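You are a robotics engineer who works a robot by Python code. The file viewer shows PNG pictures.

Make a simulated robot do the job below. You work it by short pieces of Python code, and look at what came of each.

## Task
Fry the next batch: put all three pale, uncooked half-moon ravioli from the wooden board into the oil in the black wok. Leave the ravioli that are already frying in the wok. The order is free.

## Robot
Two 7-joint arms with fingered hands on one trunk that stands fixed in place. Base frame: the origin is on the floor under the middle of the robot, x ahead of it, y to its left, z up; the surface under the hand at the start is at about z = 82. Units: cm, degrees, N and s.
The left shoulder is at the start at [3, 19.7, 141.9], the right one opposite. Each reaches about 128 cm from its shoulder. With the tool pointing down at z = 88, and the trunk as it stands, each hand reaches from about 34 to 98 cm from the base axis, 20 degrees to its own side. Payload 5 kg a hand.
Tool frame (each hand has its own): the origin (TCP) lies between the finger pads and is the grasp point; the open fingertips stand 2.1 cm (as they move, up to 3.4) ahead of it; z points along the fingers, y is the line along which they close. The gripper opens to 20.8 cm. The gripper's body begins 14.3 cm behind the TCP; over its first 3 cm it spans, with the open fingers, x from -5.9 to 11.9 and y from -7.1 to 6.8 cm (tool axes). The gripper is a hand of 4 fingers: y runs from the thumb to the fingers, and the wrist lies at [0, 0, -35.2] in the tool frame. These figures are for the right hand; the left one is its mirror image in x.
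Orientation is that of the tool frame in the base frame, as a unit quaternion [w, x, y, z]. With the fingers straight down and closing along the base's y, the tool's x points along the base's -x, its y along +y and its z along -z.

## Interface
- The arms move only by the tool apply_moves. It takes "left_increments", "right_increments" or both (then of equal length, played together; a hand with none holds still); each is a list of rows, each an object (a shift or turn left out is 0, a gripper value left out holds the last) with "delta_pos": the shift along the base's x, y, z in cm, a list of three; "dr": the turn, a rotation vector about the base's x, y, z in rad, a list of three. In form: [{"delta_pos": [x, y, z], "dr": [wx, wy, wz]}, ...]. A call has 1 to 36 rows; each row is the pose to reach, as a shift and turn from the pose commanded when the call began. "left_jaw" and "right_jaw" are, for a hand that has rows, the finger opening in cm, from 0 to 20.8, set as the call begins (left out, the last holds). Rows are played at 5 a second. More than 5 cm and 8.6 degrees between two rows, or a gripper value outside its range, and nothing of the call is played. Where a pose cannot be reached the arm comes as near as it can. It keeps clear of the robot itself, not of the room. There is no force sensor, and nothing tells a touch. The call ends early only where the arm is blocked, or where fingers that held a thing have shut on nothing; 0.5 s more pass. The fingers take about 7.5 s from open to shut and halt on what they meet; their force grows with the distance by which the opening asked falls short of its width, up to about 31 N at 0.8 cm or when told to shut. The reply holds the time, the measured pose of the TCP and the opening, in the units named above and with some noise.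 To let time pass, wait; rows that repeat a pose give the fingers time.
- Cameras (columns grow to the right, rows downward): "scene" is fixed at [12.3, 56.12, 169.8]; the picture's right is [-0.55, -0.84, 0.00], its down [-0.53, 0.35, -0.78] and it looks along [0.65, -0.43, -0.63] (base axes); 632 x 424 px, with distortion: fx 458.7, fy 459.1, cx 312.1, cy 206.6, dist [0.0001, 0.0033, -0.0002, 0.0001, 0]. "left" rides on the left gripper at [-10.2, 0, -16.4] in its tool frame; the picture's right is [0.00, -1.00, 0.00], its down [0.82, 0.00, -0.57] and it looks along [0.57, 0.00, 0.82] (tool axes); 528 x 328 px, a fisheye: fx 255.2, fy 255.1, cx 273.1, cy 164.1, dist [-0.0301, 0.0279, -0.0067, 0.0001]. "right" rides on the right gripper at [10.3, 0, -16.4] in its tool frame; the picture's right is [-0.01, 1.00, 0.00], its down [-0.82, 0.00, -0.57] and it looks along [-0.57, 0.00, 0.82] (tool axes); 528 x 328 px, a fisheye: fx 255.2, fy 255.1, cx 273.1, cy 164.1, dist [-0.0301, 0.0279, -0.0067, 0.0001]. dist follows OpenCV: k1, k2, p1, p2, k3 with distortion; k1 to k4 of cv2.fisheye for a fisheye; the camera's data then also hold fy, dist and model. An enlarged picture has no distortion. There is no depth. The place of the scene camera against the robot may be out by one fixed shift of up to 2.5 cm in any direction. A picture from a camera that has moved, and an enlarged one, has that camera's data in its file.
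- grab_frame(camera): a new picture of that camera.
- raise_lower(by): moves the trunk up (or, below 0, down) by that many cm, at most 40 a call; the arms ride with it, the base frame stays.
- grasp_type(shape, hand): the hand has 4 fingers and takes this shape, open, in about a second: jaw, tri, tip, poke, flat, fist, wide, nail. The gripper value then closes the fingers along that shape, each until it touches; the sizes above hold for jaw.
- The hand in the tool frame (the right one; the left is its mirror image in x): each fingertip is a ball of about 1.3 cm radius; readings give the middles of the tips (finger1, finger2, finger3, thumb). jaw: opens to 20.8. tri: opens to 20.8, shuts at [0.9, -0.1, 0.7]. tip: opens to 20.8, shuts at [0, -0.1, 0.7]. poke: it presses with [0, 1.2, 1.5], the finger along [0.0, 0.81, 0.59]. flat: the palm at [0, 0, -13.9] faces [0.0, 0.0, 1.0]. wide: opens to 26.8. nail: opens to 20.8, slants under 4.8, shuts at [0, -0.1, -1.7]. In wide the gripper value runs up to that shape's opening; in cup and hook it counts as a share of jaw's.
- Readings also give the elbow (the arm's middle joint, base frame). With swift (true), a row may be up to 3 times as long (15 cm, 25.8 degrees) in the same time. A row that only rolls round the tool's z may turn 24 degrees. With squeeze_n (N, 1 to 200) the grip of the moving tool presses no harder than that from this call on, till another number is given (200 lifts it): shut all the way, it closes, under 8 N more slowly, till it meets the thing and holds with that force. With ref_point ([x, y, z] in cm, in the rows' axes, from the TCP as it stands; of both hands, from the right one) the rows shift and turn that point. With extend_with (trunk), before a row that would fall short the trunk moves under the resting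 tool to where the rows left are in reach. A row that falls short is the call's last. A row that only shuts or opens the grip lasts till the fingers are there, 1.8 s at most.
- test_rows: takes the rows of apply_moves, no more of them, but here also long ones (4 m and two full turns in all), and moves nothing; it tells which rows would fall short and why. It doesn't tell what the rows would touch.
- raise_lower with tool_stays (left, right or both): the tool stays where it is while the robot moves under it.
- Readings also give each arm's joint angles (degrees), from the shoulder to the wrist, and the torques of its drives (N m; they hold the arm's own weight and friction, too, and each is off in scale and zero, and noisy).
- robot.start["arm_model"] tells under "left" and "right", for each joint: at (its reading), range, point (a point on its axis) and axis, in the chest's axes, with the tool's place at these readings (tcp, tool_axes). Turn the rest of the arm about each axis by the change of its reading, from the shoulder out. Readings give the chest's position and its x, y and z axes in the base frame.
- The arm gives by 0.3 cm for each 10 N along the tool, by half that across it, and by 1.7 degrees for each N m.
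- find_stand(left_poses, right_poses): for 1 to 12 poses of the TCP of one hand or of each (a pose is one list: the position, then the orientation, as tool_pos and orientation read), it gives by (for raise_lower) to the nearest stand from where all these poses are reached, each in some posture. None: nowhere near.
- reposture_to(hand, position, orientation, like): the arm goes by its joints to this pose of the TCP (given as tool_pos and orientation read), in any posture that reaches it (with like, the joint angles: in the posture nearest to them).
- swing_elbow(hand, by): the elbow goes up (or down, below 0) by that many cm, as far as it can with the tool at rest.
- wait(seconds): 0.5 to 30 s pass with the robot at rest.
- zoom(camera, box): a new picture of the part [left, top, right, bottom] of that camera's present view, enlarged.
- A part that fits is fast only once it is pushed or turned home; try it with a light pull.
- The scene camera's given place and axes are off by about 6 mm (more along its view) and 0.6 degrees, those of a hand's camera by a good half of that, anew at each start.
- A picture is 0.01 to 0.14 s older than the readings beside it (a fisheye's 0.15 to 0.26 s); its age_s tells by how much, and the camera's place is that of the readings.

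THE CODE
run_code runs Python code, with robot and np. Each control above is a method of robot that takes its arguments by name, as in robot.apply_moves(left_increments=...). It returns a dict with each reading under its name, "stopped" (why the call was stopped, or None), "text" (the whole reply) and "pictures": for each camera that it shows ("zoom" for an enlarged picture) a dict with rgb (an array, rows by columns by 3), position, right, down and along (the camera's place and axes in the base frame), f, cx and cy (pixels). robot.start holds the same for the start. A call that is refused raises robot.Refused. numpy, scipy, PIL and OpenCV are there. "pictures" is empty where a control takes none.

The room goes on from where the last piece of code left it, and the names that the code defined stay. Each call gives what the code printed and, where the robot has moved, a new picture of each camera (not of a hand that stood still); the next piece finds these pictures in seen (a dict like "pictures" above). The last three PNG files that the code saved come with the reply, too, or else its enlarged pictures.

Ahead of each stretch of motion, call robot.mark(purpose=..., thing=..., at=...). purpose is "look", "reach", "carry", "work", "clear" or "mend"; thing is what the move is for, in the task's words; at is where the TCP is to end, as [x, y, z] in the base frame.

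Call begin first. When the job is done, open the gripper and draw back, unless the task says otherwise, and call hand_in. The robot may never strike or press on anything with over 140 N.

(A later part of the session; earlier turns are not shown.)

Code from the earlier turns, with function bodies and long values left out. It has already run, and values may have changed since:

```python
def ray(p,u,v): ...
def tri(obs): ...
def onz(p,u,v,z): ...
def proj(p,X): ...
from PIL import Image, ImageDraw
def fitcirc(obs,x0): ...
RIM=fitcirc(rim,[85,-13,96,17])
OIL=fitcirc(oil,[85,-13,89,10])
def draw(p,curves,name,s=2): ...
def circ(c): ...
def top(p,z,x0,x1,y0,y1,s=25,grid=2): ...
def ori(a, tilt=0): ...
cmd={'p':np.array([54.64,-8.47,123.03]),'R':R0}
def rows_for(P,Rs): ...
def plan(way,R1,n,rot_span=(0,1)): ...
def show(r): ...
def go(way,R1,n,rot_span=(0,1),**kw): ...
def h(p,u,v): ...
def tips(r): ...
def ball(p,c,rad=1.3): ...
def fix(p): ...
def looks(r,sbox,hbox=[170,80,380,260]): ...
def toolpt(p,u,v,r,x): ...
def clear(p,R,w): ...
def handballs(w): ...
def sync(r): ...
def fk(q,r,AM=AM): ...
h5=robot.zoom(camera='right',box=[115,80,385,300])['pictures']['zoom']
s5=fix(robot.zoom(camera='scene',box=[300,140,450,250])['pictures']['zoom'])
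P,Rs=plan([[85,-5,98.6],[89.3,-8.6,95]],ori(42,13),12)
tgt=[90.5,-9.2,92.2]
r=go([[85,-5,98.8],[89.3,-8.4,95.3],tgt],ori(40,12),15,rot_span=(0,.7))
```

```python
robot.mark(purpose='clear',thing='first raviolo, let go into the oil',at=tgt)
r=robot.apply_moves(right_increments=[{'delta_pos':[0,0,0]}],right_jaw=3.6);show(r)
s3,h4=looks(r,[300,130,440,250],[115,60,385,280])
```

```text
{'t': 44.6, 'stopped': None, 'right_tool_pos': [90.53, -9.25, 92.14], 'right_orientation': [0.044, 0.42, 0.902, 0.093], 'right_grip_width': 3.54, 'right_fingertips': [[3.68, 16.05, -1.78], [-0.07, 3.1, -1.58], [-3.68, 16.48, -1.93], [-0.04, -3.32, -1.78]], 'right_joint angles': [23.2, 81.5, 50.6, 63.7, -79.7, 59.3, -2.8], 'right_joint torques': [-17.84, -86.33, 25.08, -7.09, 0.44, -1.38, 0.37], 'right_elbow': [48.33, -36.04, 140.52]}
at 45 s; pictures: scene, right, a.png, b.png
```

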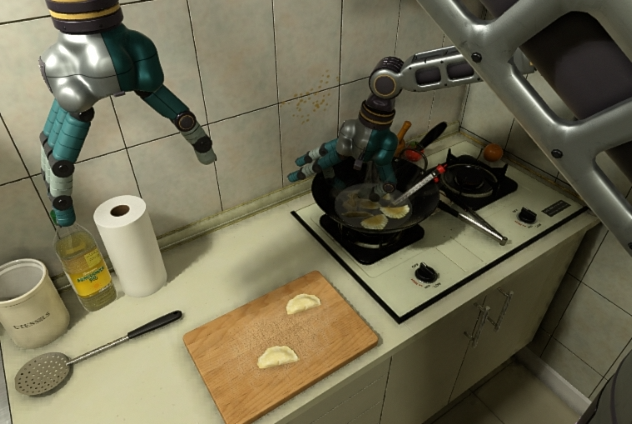

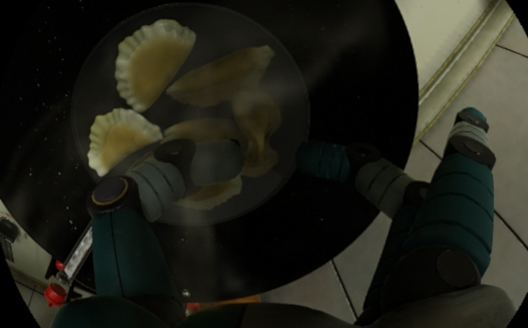

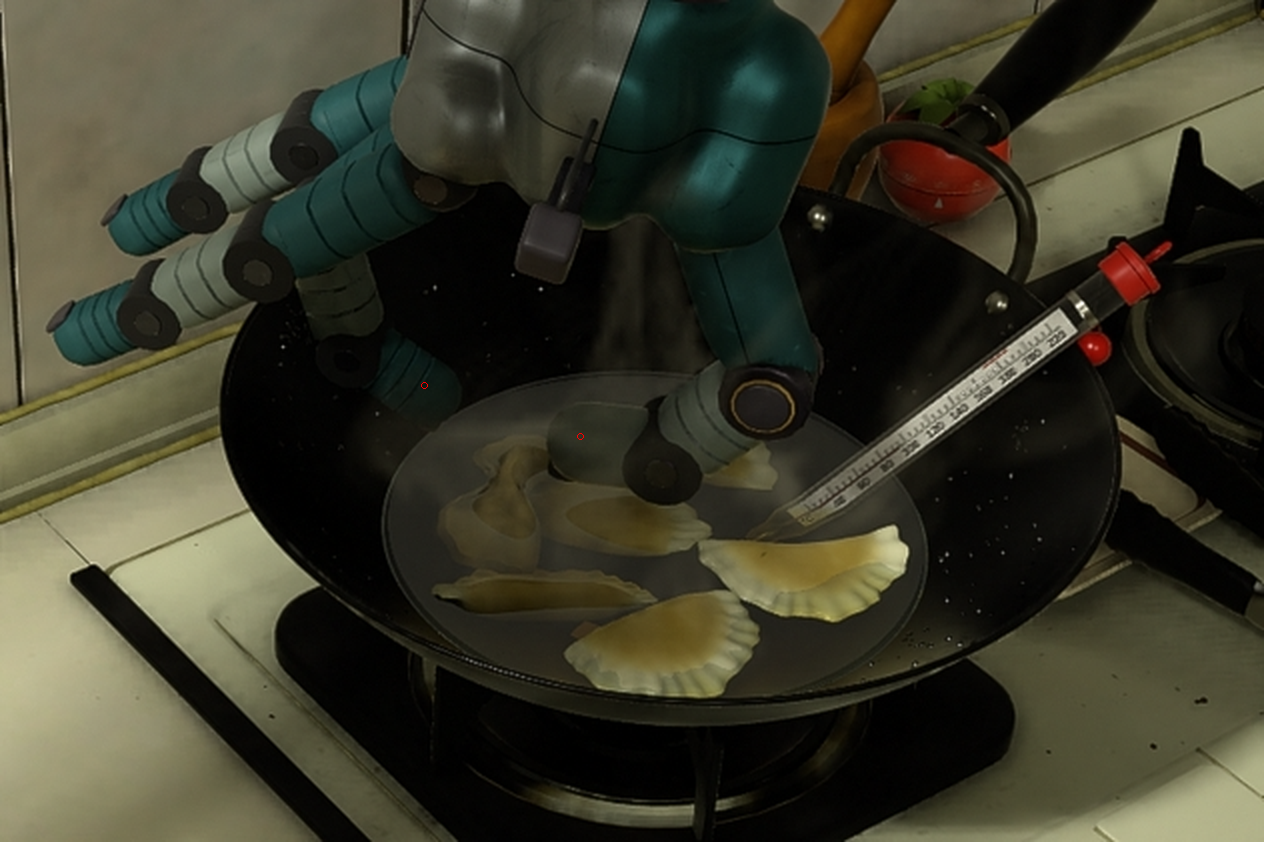

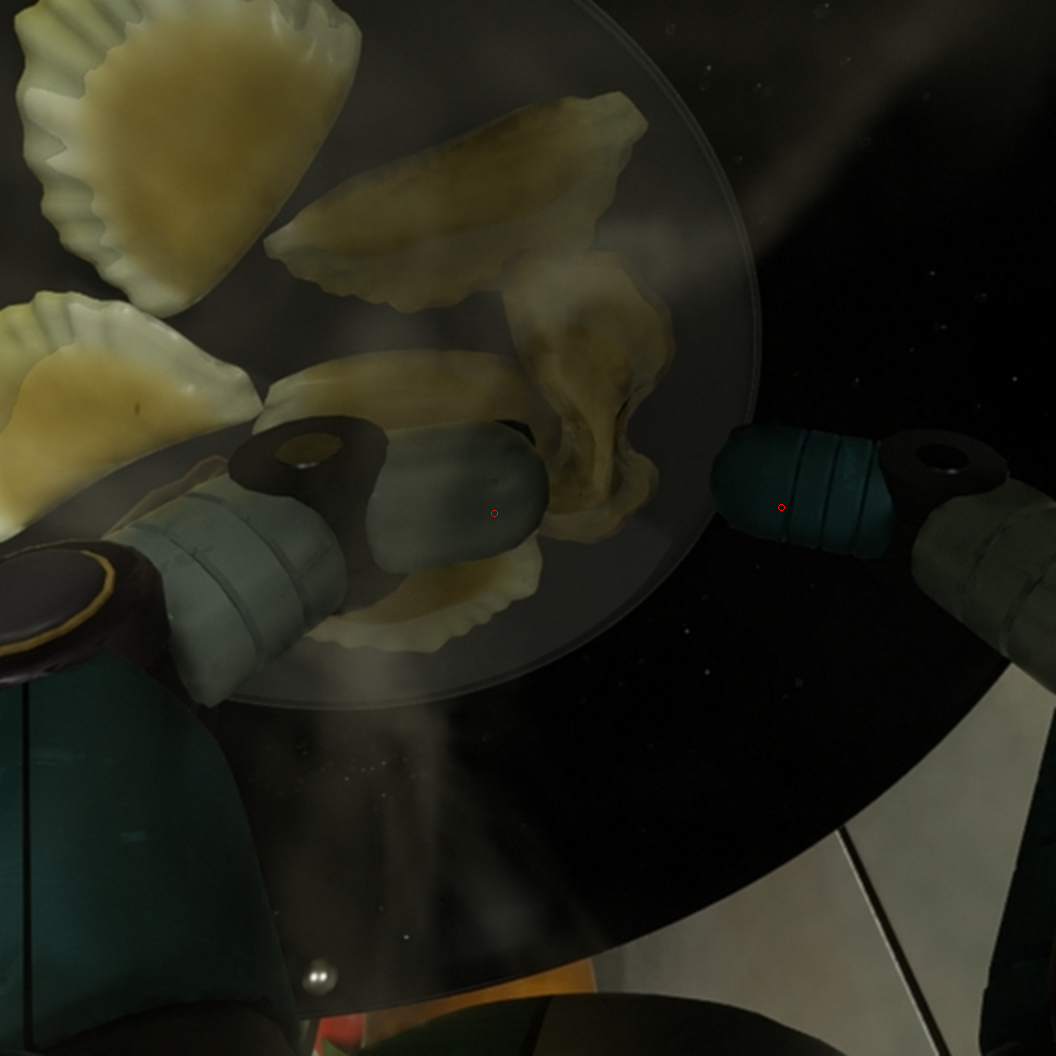

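```python
way=[[88.5,-7.5,96.5],[83,-1,100],[75,11,97.5],[71.7,18.8,88.5]]
P,Rs=plan(way,ori(-12.5),22,(0.12,.95))
cl=[clear(p,R,5.6) for p,R in zip(P,Rs)];print([float(c['wok']) for c in cl],max(c['xmax'] for c in cl))
t=robot.test_rows(right_increments=rows_for(P,Rs))['text'];print(t)
if min(c['wok'] for c in cl)>1.2 and t.startswith('every'):
    robot.mark(purpose='reach',thing='second uncooked raviolo on the wooden board',at=[71.7,18.8,83.8])
    r=go(way,ori(-12.5),22,(0.12,.95),right_jaw=4.8)
    s3,h4=looks(r,[260,255,350,330],[170,60,380,240])
    Image.fromarray(top(h4,83.8,65,78,12,26,60,1)).save('c.png');print(tips(r).round(2))
```

```text
[1.19, 1.66, 2.36, 3.15, 3.94, 4.65, 5.29, 5.67, 4.4, 3.18, 3.69, 4.97, 4.83, 4.6, 4.4, 4.47, 4.86, 5.24, 5.88, 6.69, 7.17, 7.33] 106.7
every row is in reach
right fingertips at the last pose, as now bent (base frame): [[88.1, 19.0, 90.2], [74.6, 18.2, 90.1], [86.8, 11.7, 90.4], [68.4, 19.6, 90.4]]
at 45 s; pictures: scene
```

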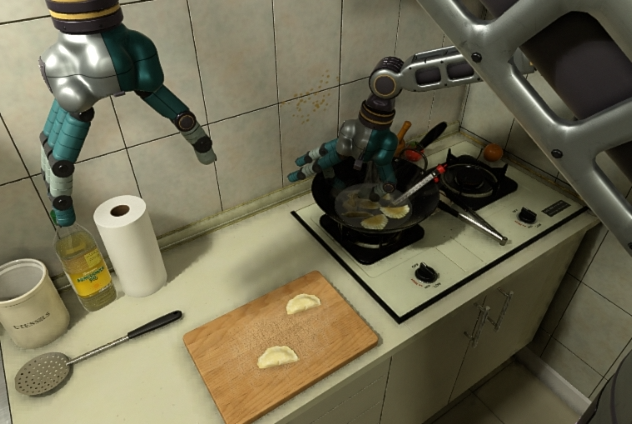

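```python
way=[[88.5,-7.5,96.5],[83,-1,100.3],[75,11,98],[71.7,18.8,88.5]]
robot.mark(purpose='reach',thing='second uncooked raviolo on the wooden board',at=[71.7,18.8,83.8])
r=go(way,ori(-12.5),22,(0.12,.95),right_jaw=5.2)
s3,h4=looks(r,[260,255,350,330],[170,60,380,240])
Image.fromarray(top(h4,83.8,65,78,12,26,60,1)).save('c.png');print(tips(r).round(2))
```

```text
{'t': 49.4, 'stopped': None, 'right_tool_pos': [71.69, 19.06, 88.42], 'right_orientation': [-0.001, 0.778, 0.628, -0.005], 'right_grip_width': 5.04, 'right_fingertips': [[3.68, 16.05, -1.78], [0.1, 3.78, -1.23], [-3.68, 16.48, -1.93], [0.07, -4.13, -1.39]], 'right_joint angles': [0.4, 88.1, 43.8, 69.9, -78.6, 66.3, 78.3], 'right_joint torques': [-16.21, -83.7, 24.19, -6.32, 0.11, -0.44, 0.49], 'right_elbow': [50.85, -16.65, 141.32]}
[[88.17 19.28 90.05]
 [75.42 18.37 89.62]
 [87.04 11.99 90.24]
 [67.68 20.01 89.84]]
at 49 s; pictures: scene, right, a.png, b.png, c.png
```

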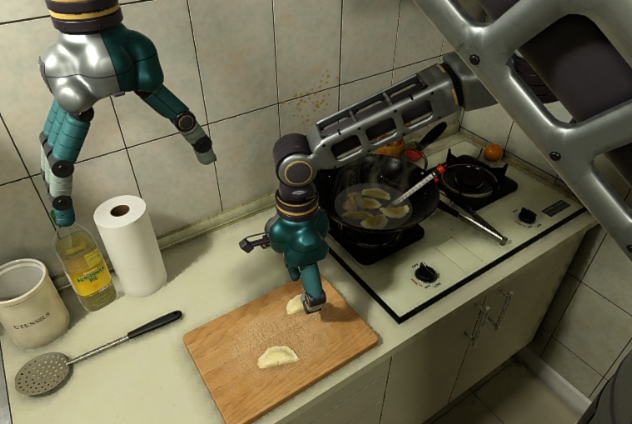

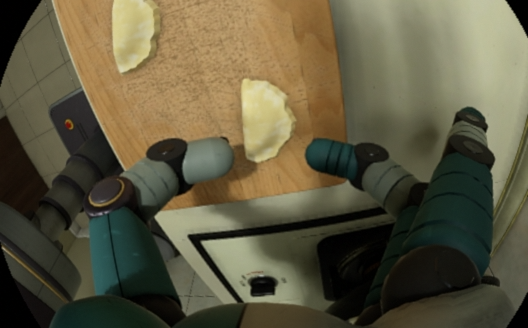

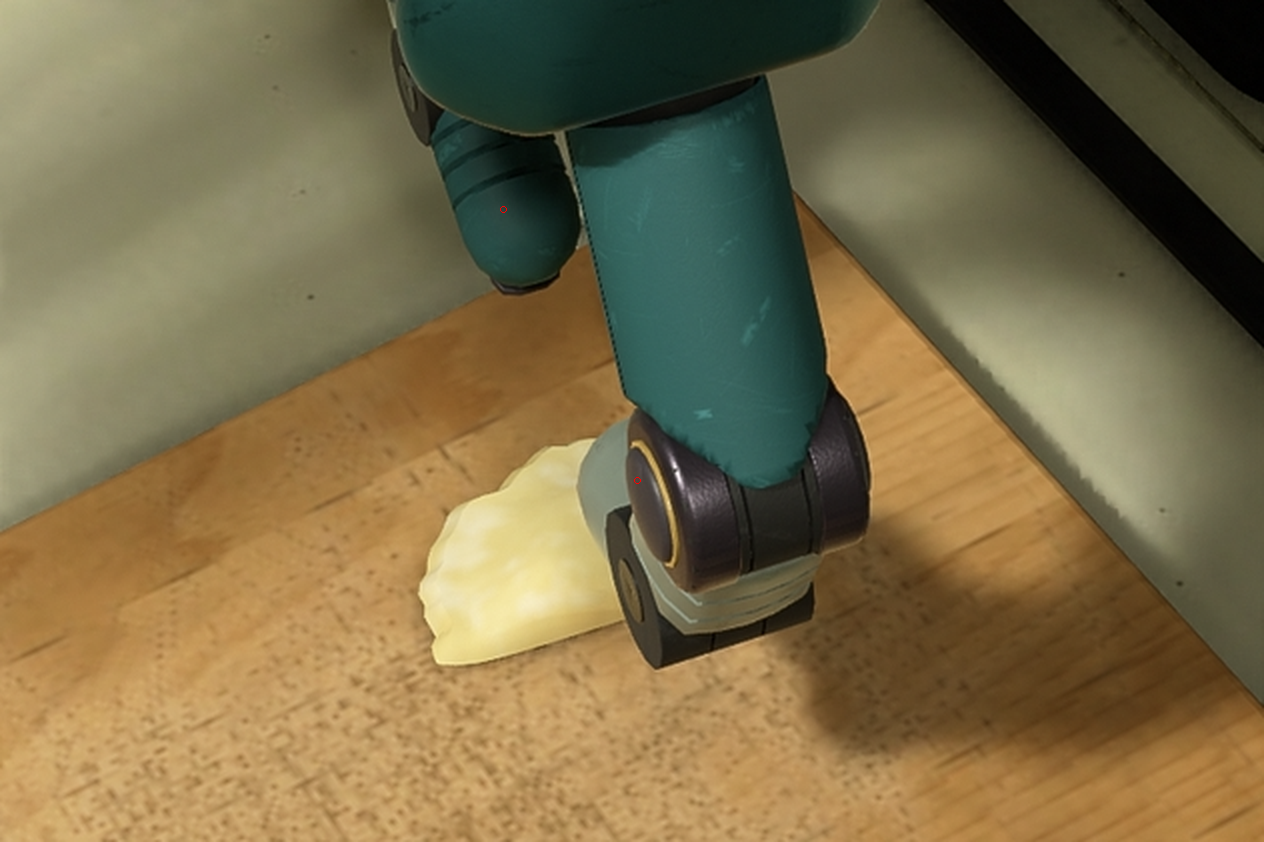

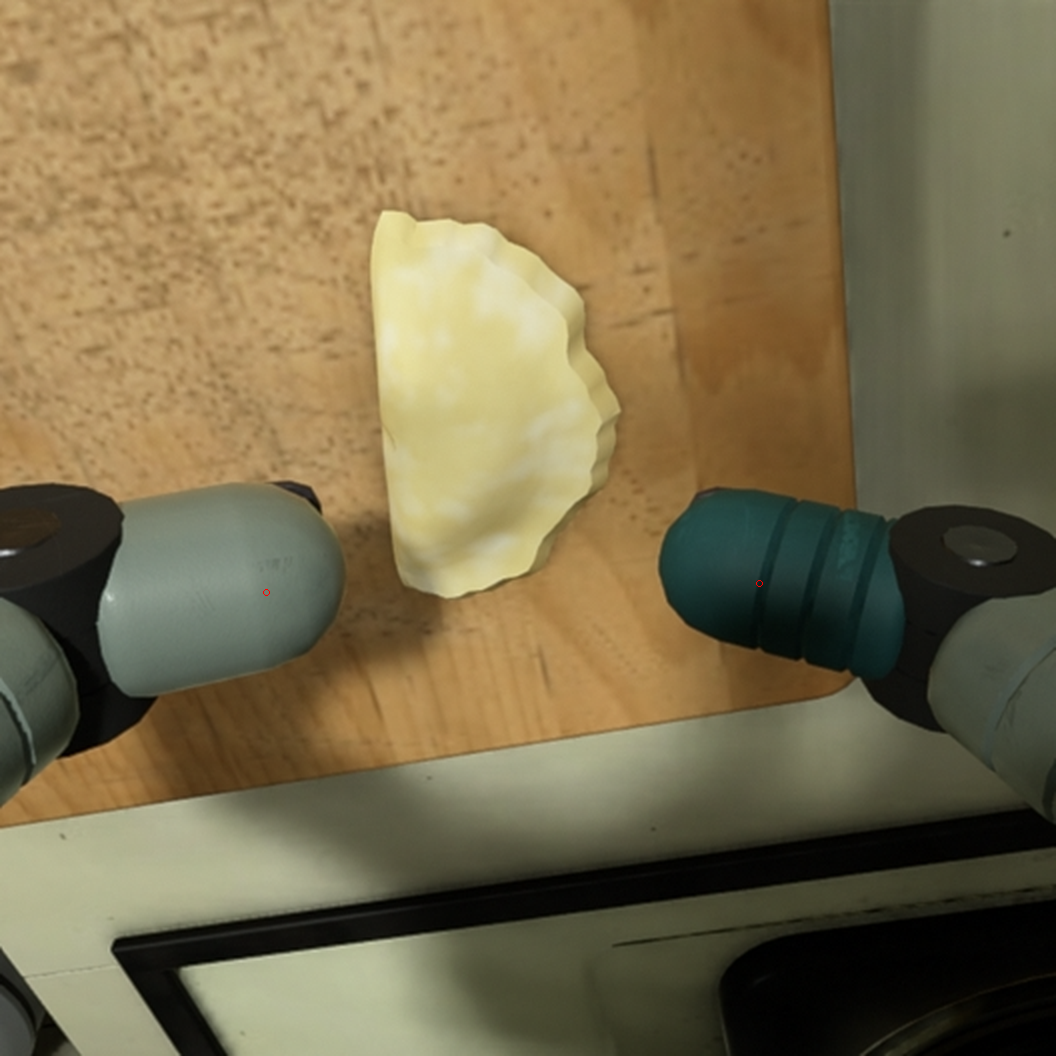

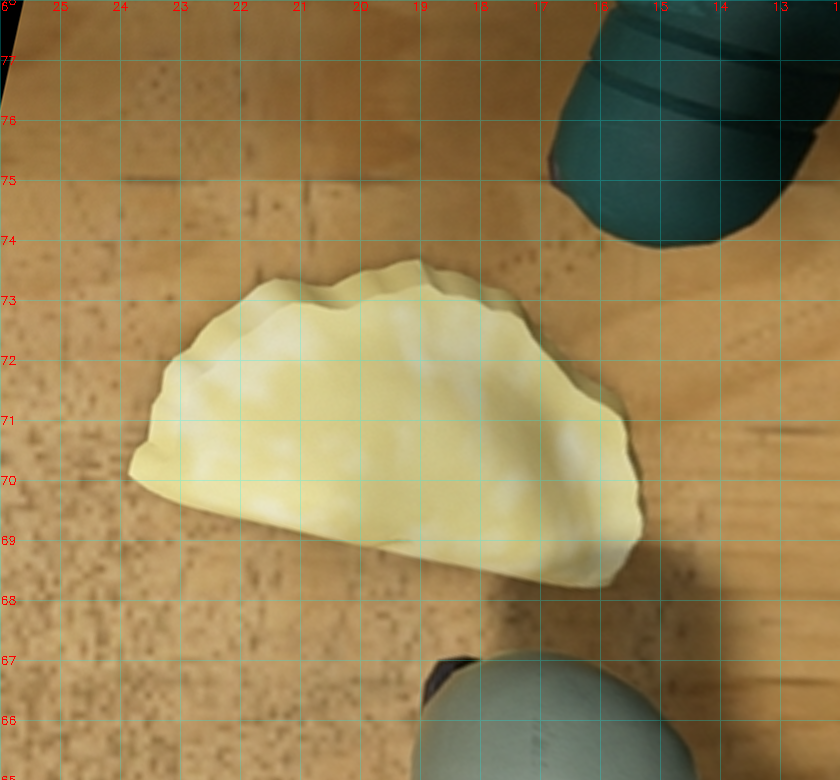

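```python
r=go([[71.47,18.82,83.85]],ori(-12.5),6,right_jaw=4.7)
r=robot.apply_moves(right_increments=[{'delta_pos':[0,0,0]}],right_jaw=2.9);show(r)
s3,h4=looks(r,[260,260,350,335],[170,60,380,240])
l3=robot.zoom(camera='left',box=[335,45,425,135])['pictures']['zoom'];draw(l3,[],'c.png')
```

```text
{'t': 50.9, 'stopped': None, 'right_tool_pos': [71.2, 18.88, 83.85], 'right_orientation': [-0.001, 0.778, 0.628, -0.004], 'right_grip_width': 4.58, 'right_fingertips': [[3.7, 16.29, -1.94], [0.03, 3.5, -1.62], [-3.68, 16.48, -1.93], [-0.02, -3.79, -1.85]], 'right_joint angles': [0.8, 91.5, 42.3, 67.9, -80.5, 63.9, 78.1], 'right_joint torques': [-13.98, -81.13, 22.91, -5.92, 0.13, -0.37, 0.37], 'right_elbow': [50.98, -15.88, 138.38]}
{'t': 52.2, 'stopped': None, 'right_tool_pos': [71.27, 18.76, 83.88], 'right_orientation': [-0.001, 0.778, 0.628, -0.004], 'right_grip_width': 2.96, 'right_fingertips': [[3.71, 14.69, -0.47], [0.08, 2.54, -1.67], [-3.73, 15.23, -0.85], [-0.04, -3.06, -1.91]], 'right_joint angles': [0.8, 91.5, 42.3, 67.9, -80.5, 63.9, 78.1], 'right_joint torques': [-15.83, -81.34, 23.83, -6.07, 0.18, -0.33, 0.3], 'right_elbow': [50.89, -16.0, 138.41]}
at 52 s; pictures: scene, right, a.png, b.png, c.png
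```

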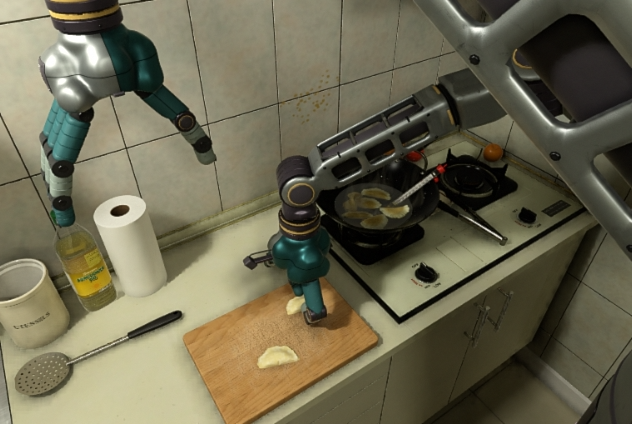

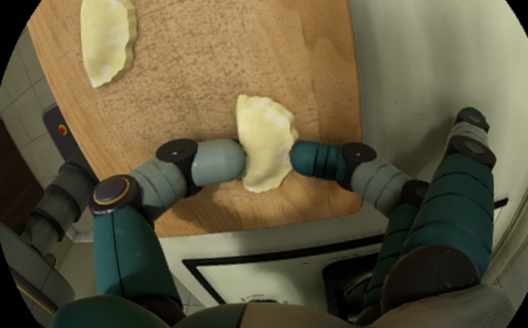

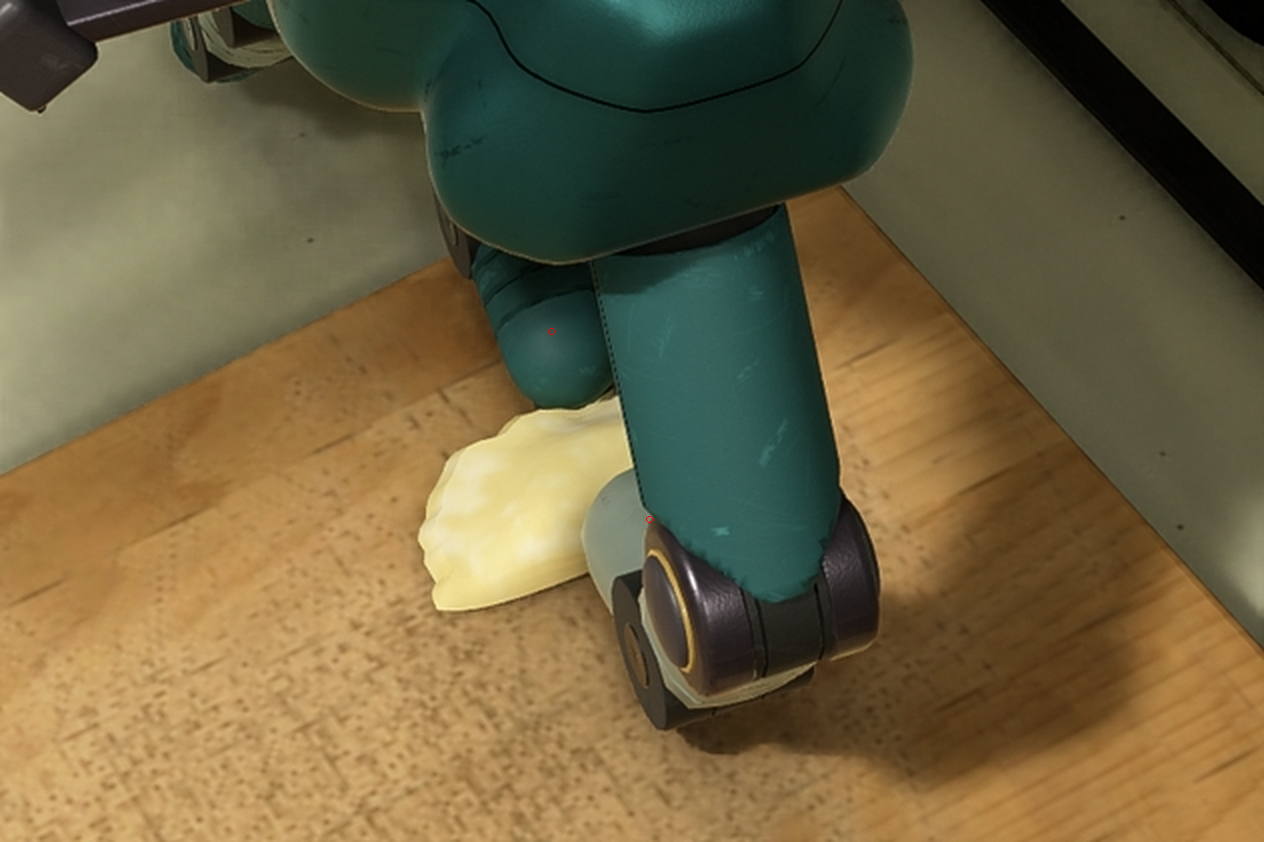

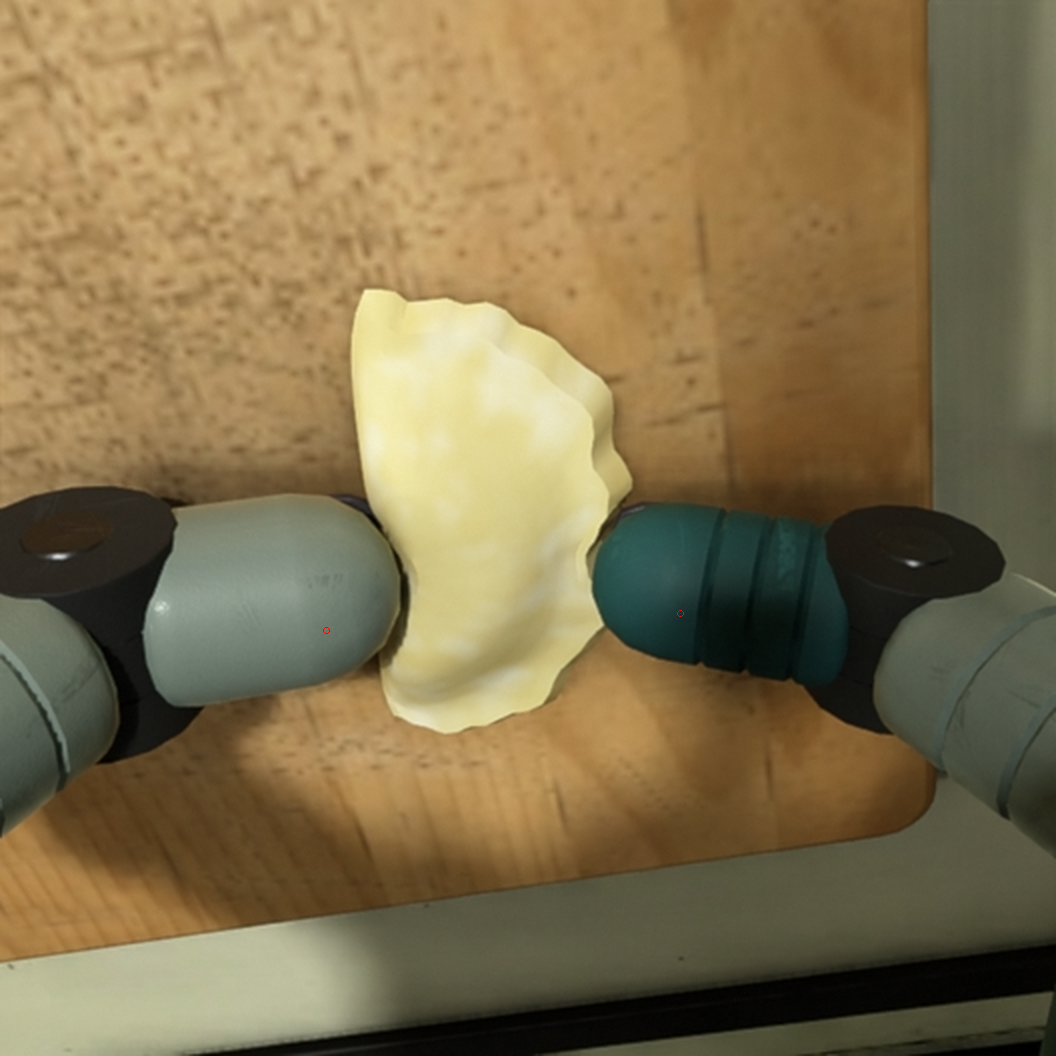

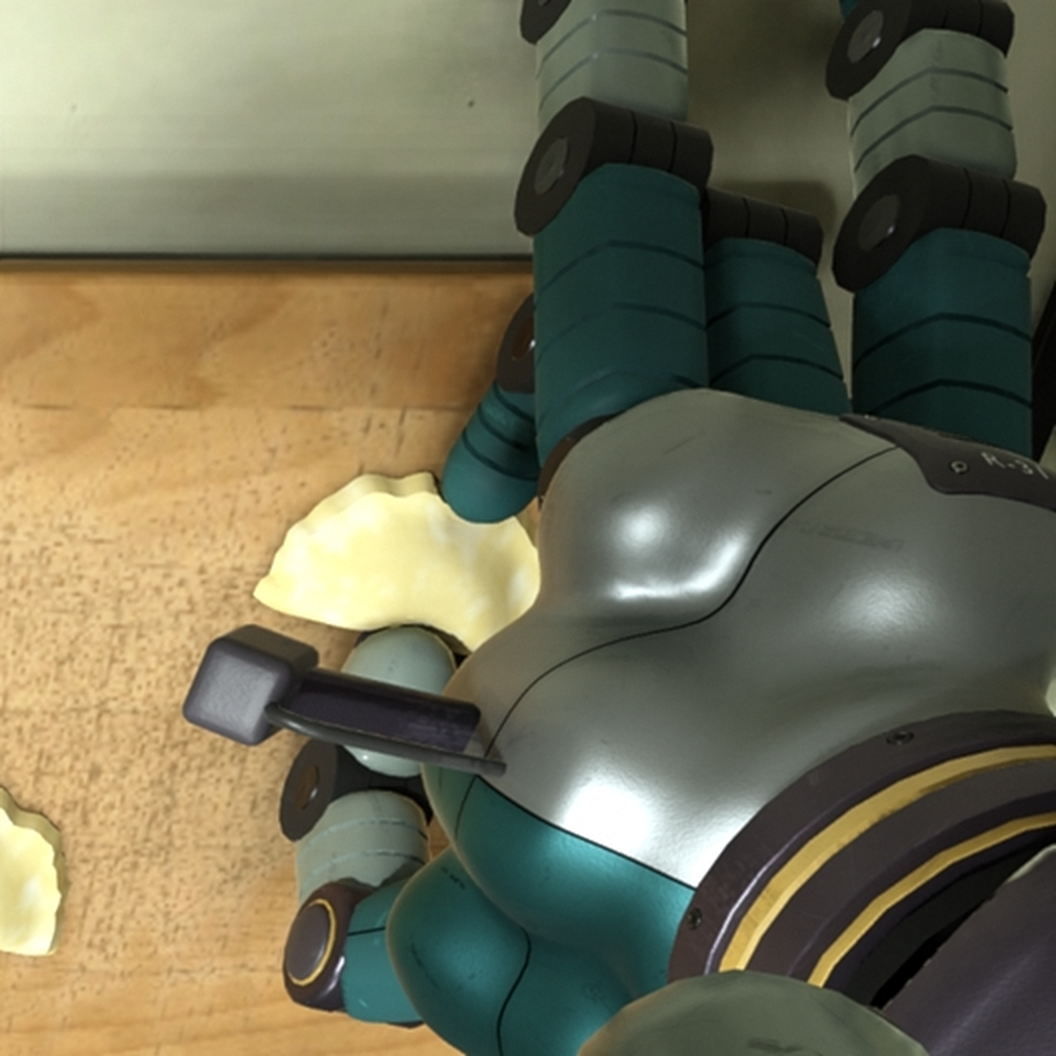

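```python
r=robot.apply_moves(right_increments=[{'delta_pos':[0,0,0]}],right_jaw=2.45);show(r)
robot.mark(purpose='carry',thing='second uncooked raviolo into the oil in the wok',at=[87,-15,92.6])
r=go([[71.47,18.82,87.8]],ori(-12.5),6)
s3,h4=looks(r,[260,255,350,330],[170,60,380,240])
s5=fix(robot.zoom(camera='scene',box=[325,170,425,240])['pictures']['zoom'])
Image.fromarray(np.clip(top(s5,89.7,72,98,-26,0,32)*1.6,0,255).astype(np.uint8)).save('c.png')
```

```text
{'t': 52.9, 'stopped': None, 'right_tool_pos': [71.29, 18.75, 83.88], 'right_orientation': [-0.001, 0.778, 0.628, -0.004], 'right_grip_width': 2.45, 'right_fingertips': [[3.71, 14.18, -0.15], [-0.01, 2.2, -1.75], [-3.73, 13.28, 0.19], [0.0, -2.86, -1.87]], 'right_joint angles': [0.8, 91.5, 42.3, 68.0, -80.5, 63.9, 78.1], 'right_joint torques': [-15.03, -81.29, 23.29, -7.4, 0.25, -0.4, 0.47], 'right_elbow': [50.88, -16.06, 138.53]}
{'t': 54.6, 'stopped': None, 'right_tool_pos': [71.44, 18.93, 87.89], 'right_orientation': [-0.002, 0.778, 0.628, -0.003], 'right_grip_width': 2.12, 'right_fingertips': [[3.68, 15.86, -1.39], [0.04, 2.23, -1.55], [-3.65, 16.0, -1.58], [0.01, -2.69, -1.68]], 'right_joint angles': [0.3, 88.1, 42.9, 70.2, -78.4, 65.4, 78.5], 'right_joint torques': [-15.89, -81.78, 25.09, -7.72, 0.21, -0.27, 0.32], 'right_elbow': [50.83, -16.75, 141.3]}
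at 55 s; pictures: scene, right, a.png, b.png, c.png
```

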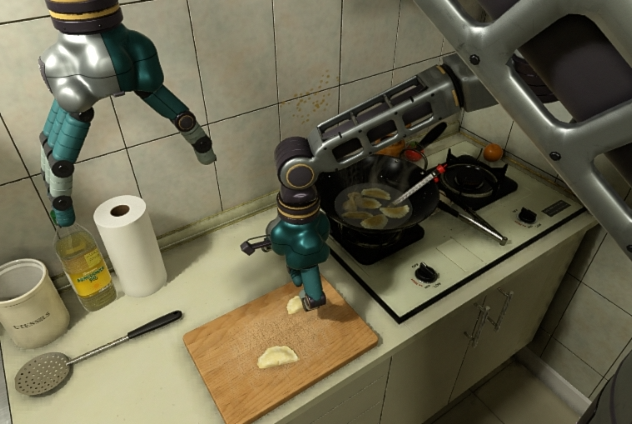

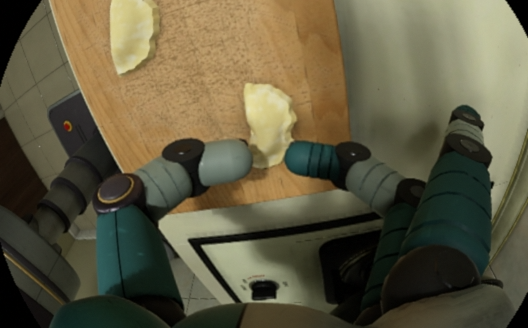

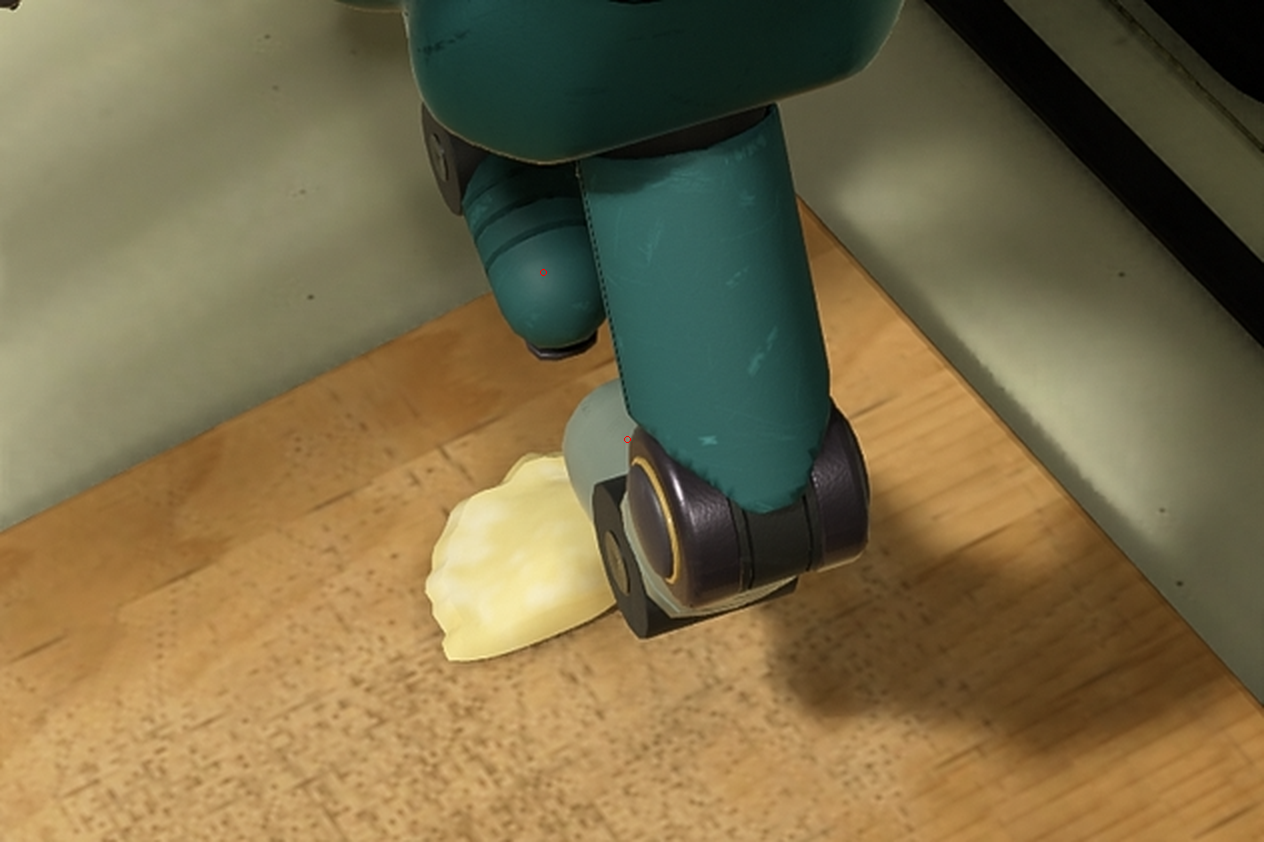

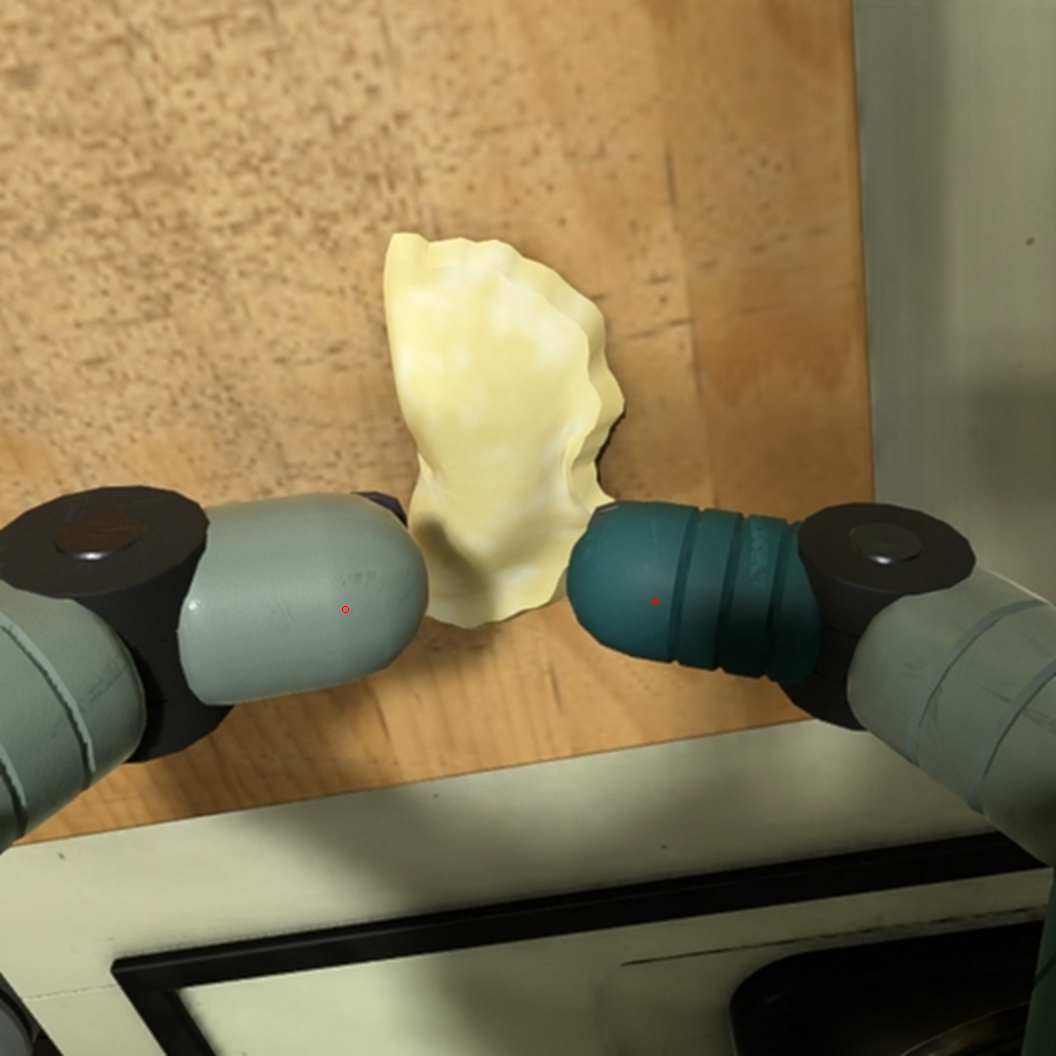

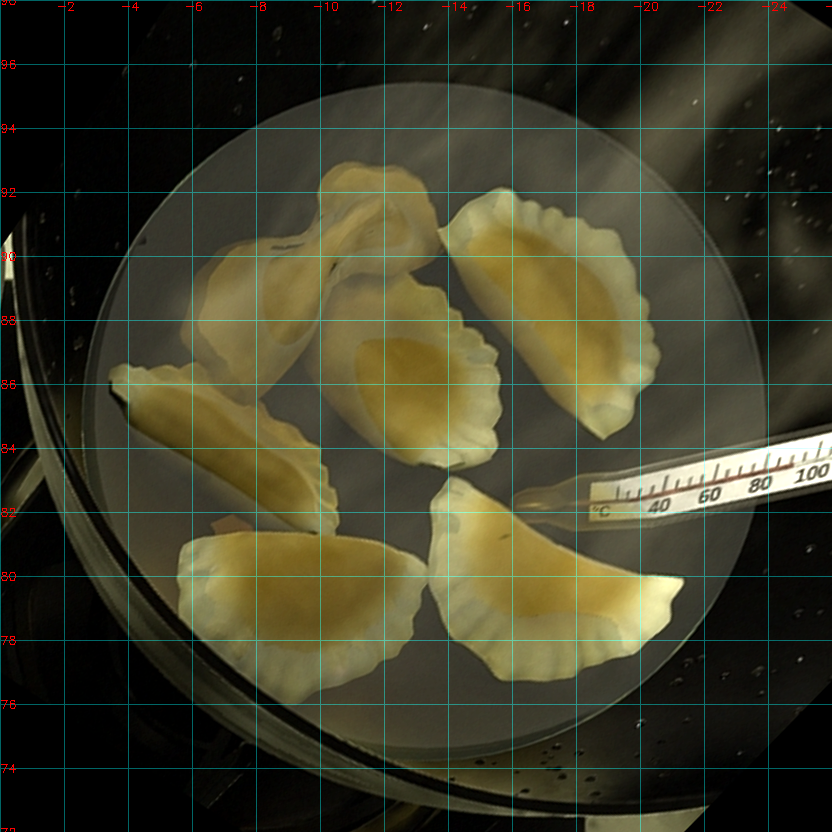

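```python
robot.mark(purpose='mend',thing='second uncooked raviolo that slipped from the pinch',at=[71.6,19.0,83.75])
r=go([[71.62,19.0,83.75]],ori(-12.5),6,right_jaw=3.8)
r=robot.apply_moves(right_increments=[{'delta_pos':[0,0,0]}],right_jaw=1.1);show(r)
s3,h4=looks(r,[260,260,350,335],[170,60,380,240])
l3=robot.zoom(camera='left',box=[335,45,425,135])['pictures']['zoom'];draw(l3,[],'c.png')
```

```text
{'t': 56.1, 'stopped': None, 'right_tool_pos': [71.51, 19.09, 83.9], 'right_orientation': [-0.001, 0.778, 0.628, -0.004], 'right_grip_width': 3.83, 'right_fingertips': [[3.7, 15.96, -1.67], [-0.03, 3.28, -1.55], [-3.68, 16.41, -2.07], [0.03, -3.54, -1.81]], 'right_joint angles': [0.2, 91.4, 41.8, 67.2, -79.6, 63.7, 77.7], 'right_joint torques': [-14.99, -82.24, 22.76, -7.02, 0.15, -0.22, 0.19], 'right_elbow': [50.73, -15.62, 138.52]}
{'t': 57.2, 'stopped': None, 'right_tool_pos': [71.53, 19.01, 83.89], 'right_orientation': [-0.002, 0.778, 0.628, -0.003], 'right_grip_width': 2.12, 'right_fingertips': [[3.74, 14.65, -0.47], [-0.04, 2.04, -1.68], [-3.71, 15.05, -0.82], [-0.02, -2.53, -1.86]], 'right_joint angles': [0.2, 91.4, 41.7, 67.3, -79.6, 63.6, 77.7], 'right_joint torques': [-16.88, -81.49, 22.61, -6.95, 0.41, -0.36, 0.49], 'right_elbow': [50.62, -15.61, 138.47]}
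at 57 s; pictures: scene, right, a.png, b.png, c.png
```

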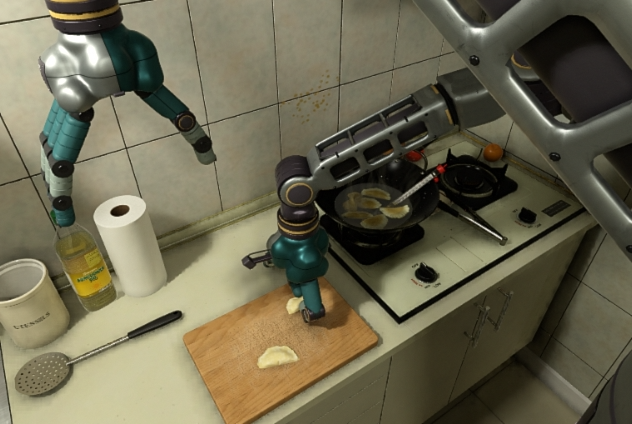

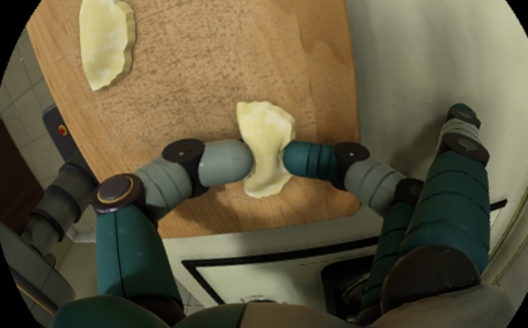

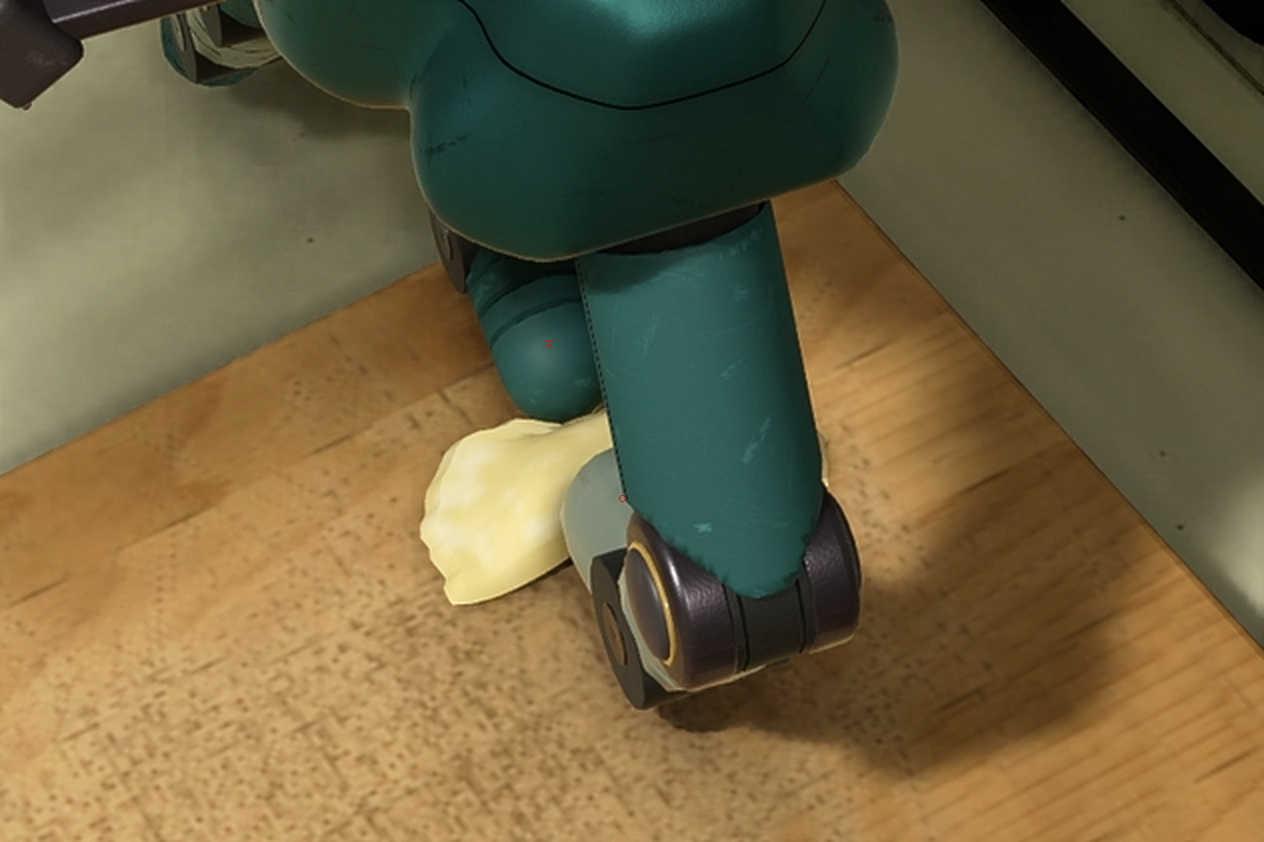

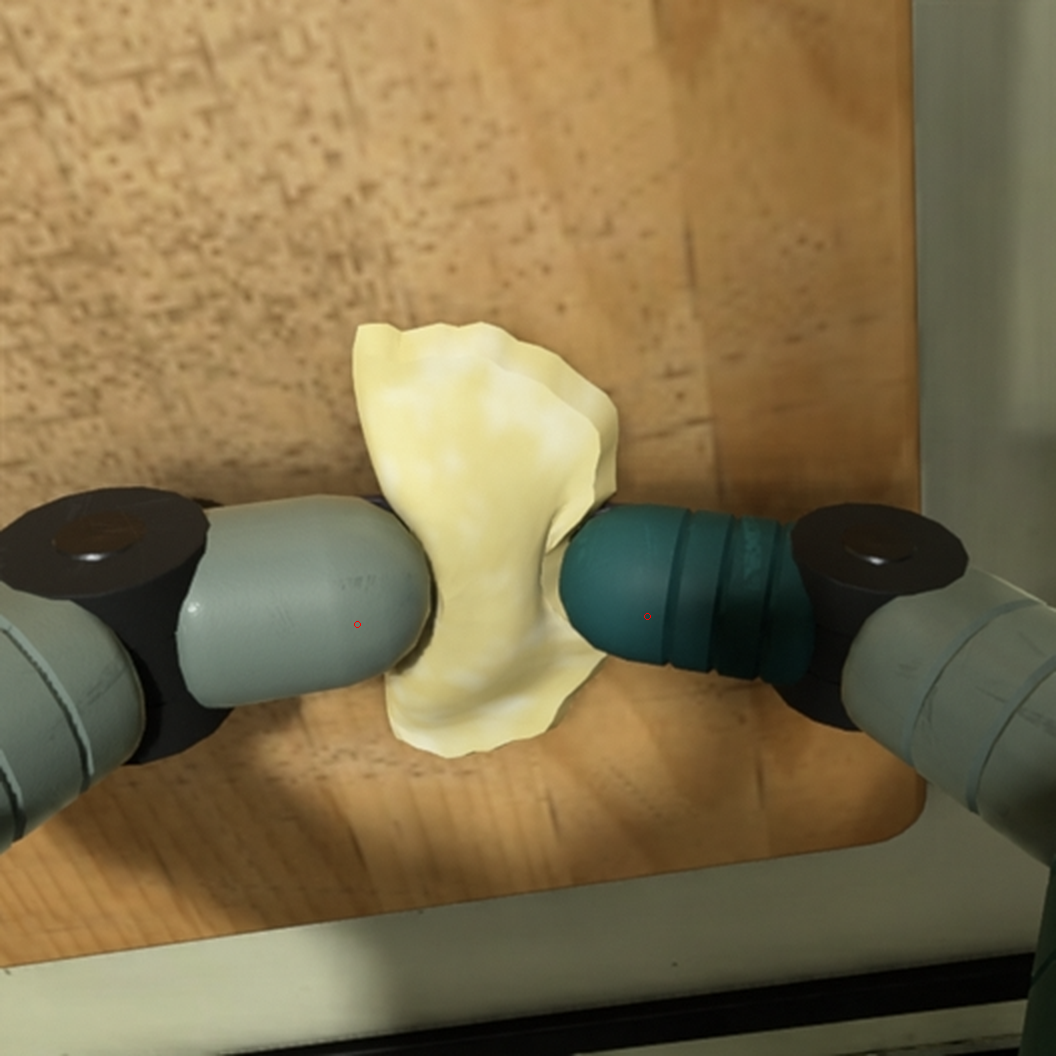

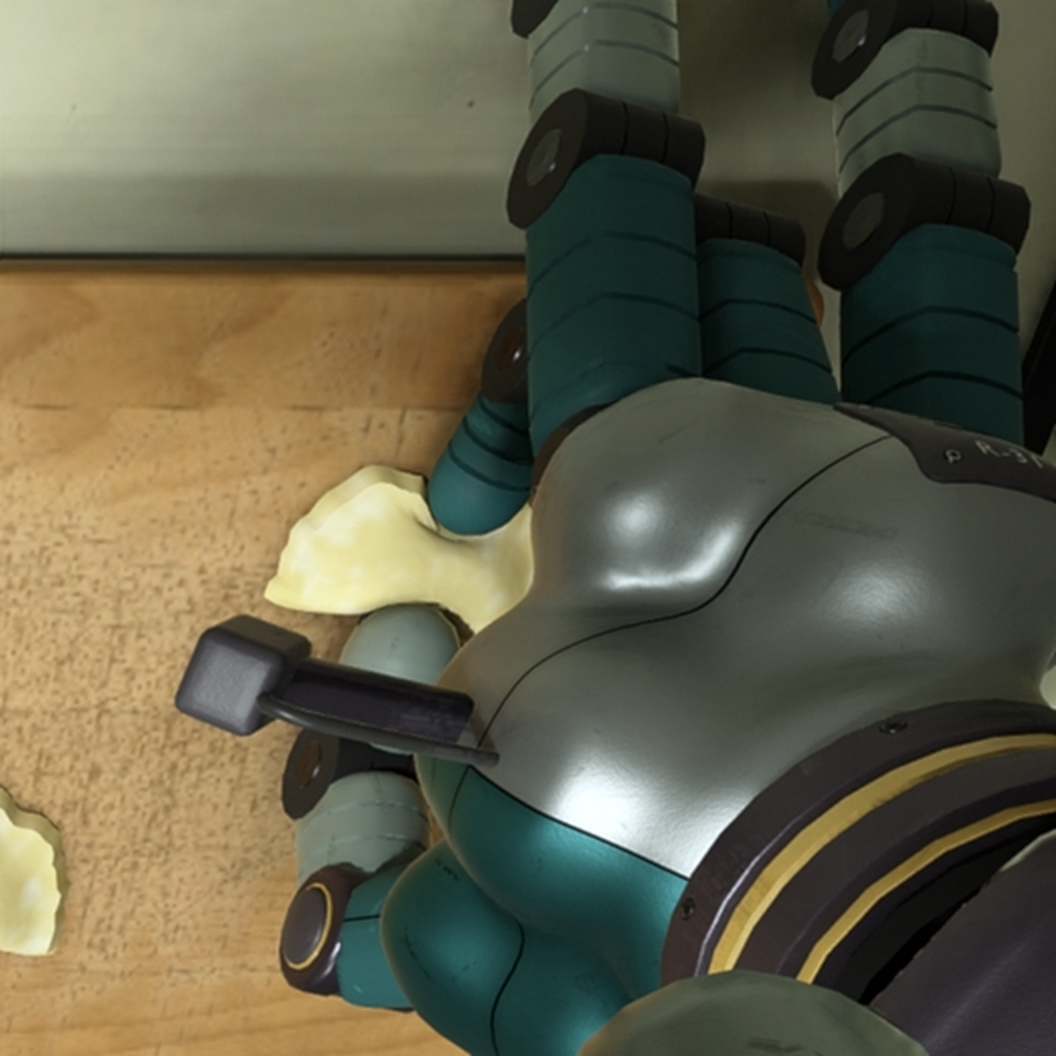

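```python
robot.mark(purpose='carry',thing='second uncooked raviolo into the oil in the wok',at=[84,-7,92.4])
r=go([[71.62,19.0,87.8]],ori(-12.5),9)
s3,h4=looks(r,[260,255,350,330],[170,60,380,240])
l3=robot.zoom(camera='left',box=[335,45,435,145])['pictures']['zoom'];draw(l3,[],'c.png')
```

```text
{'t': 59.5, 'stopped': None, 'right_tool_pos': [71.47, 19.05, 87.92], 'right_orientation': [-0.001, 0.778, 0.628, -0.003], 'right_grip_width': 0.86, 'right_fingertips': [[3.65, 14.77, -0.6], [0.01, 1.65, -1.55], [-3.7, 14.72, -0.67], [0.02, -2.01, -1.76]], 'right_joint angles': [0.6, 88.3, 43.6, 70.3, -79.1, 65.9, 78.8], 'right_joint torques': [-15.5, -83.04, 23.91, -7.56, 0.22, -0.33, 0.45], 'right_elbow': [51.11, -16.67, 140.98]}
at 60 s; pictures: scene, right, a.png, b.png, c.png
```

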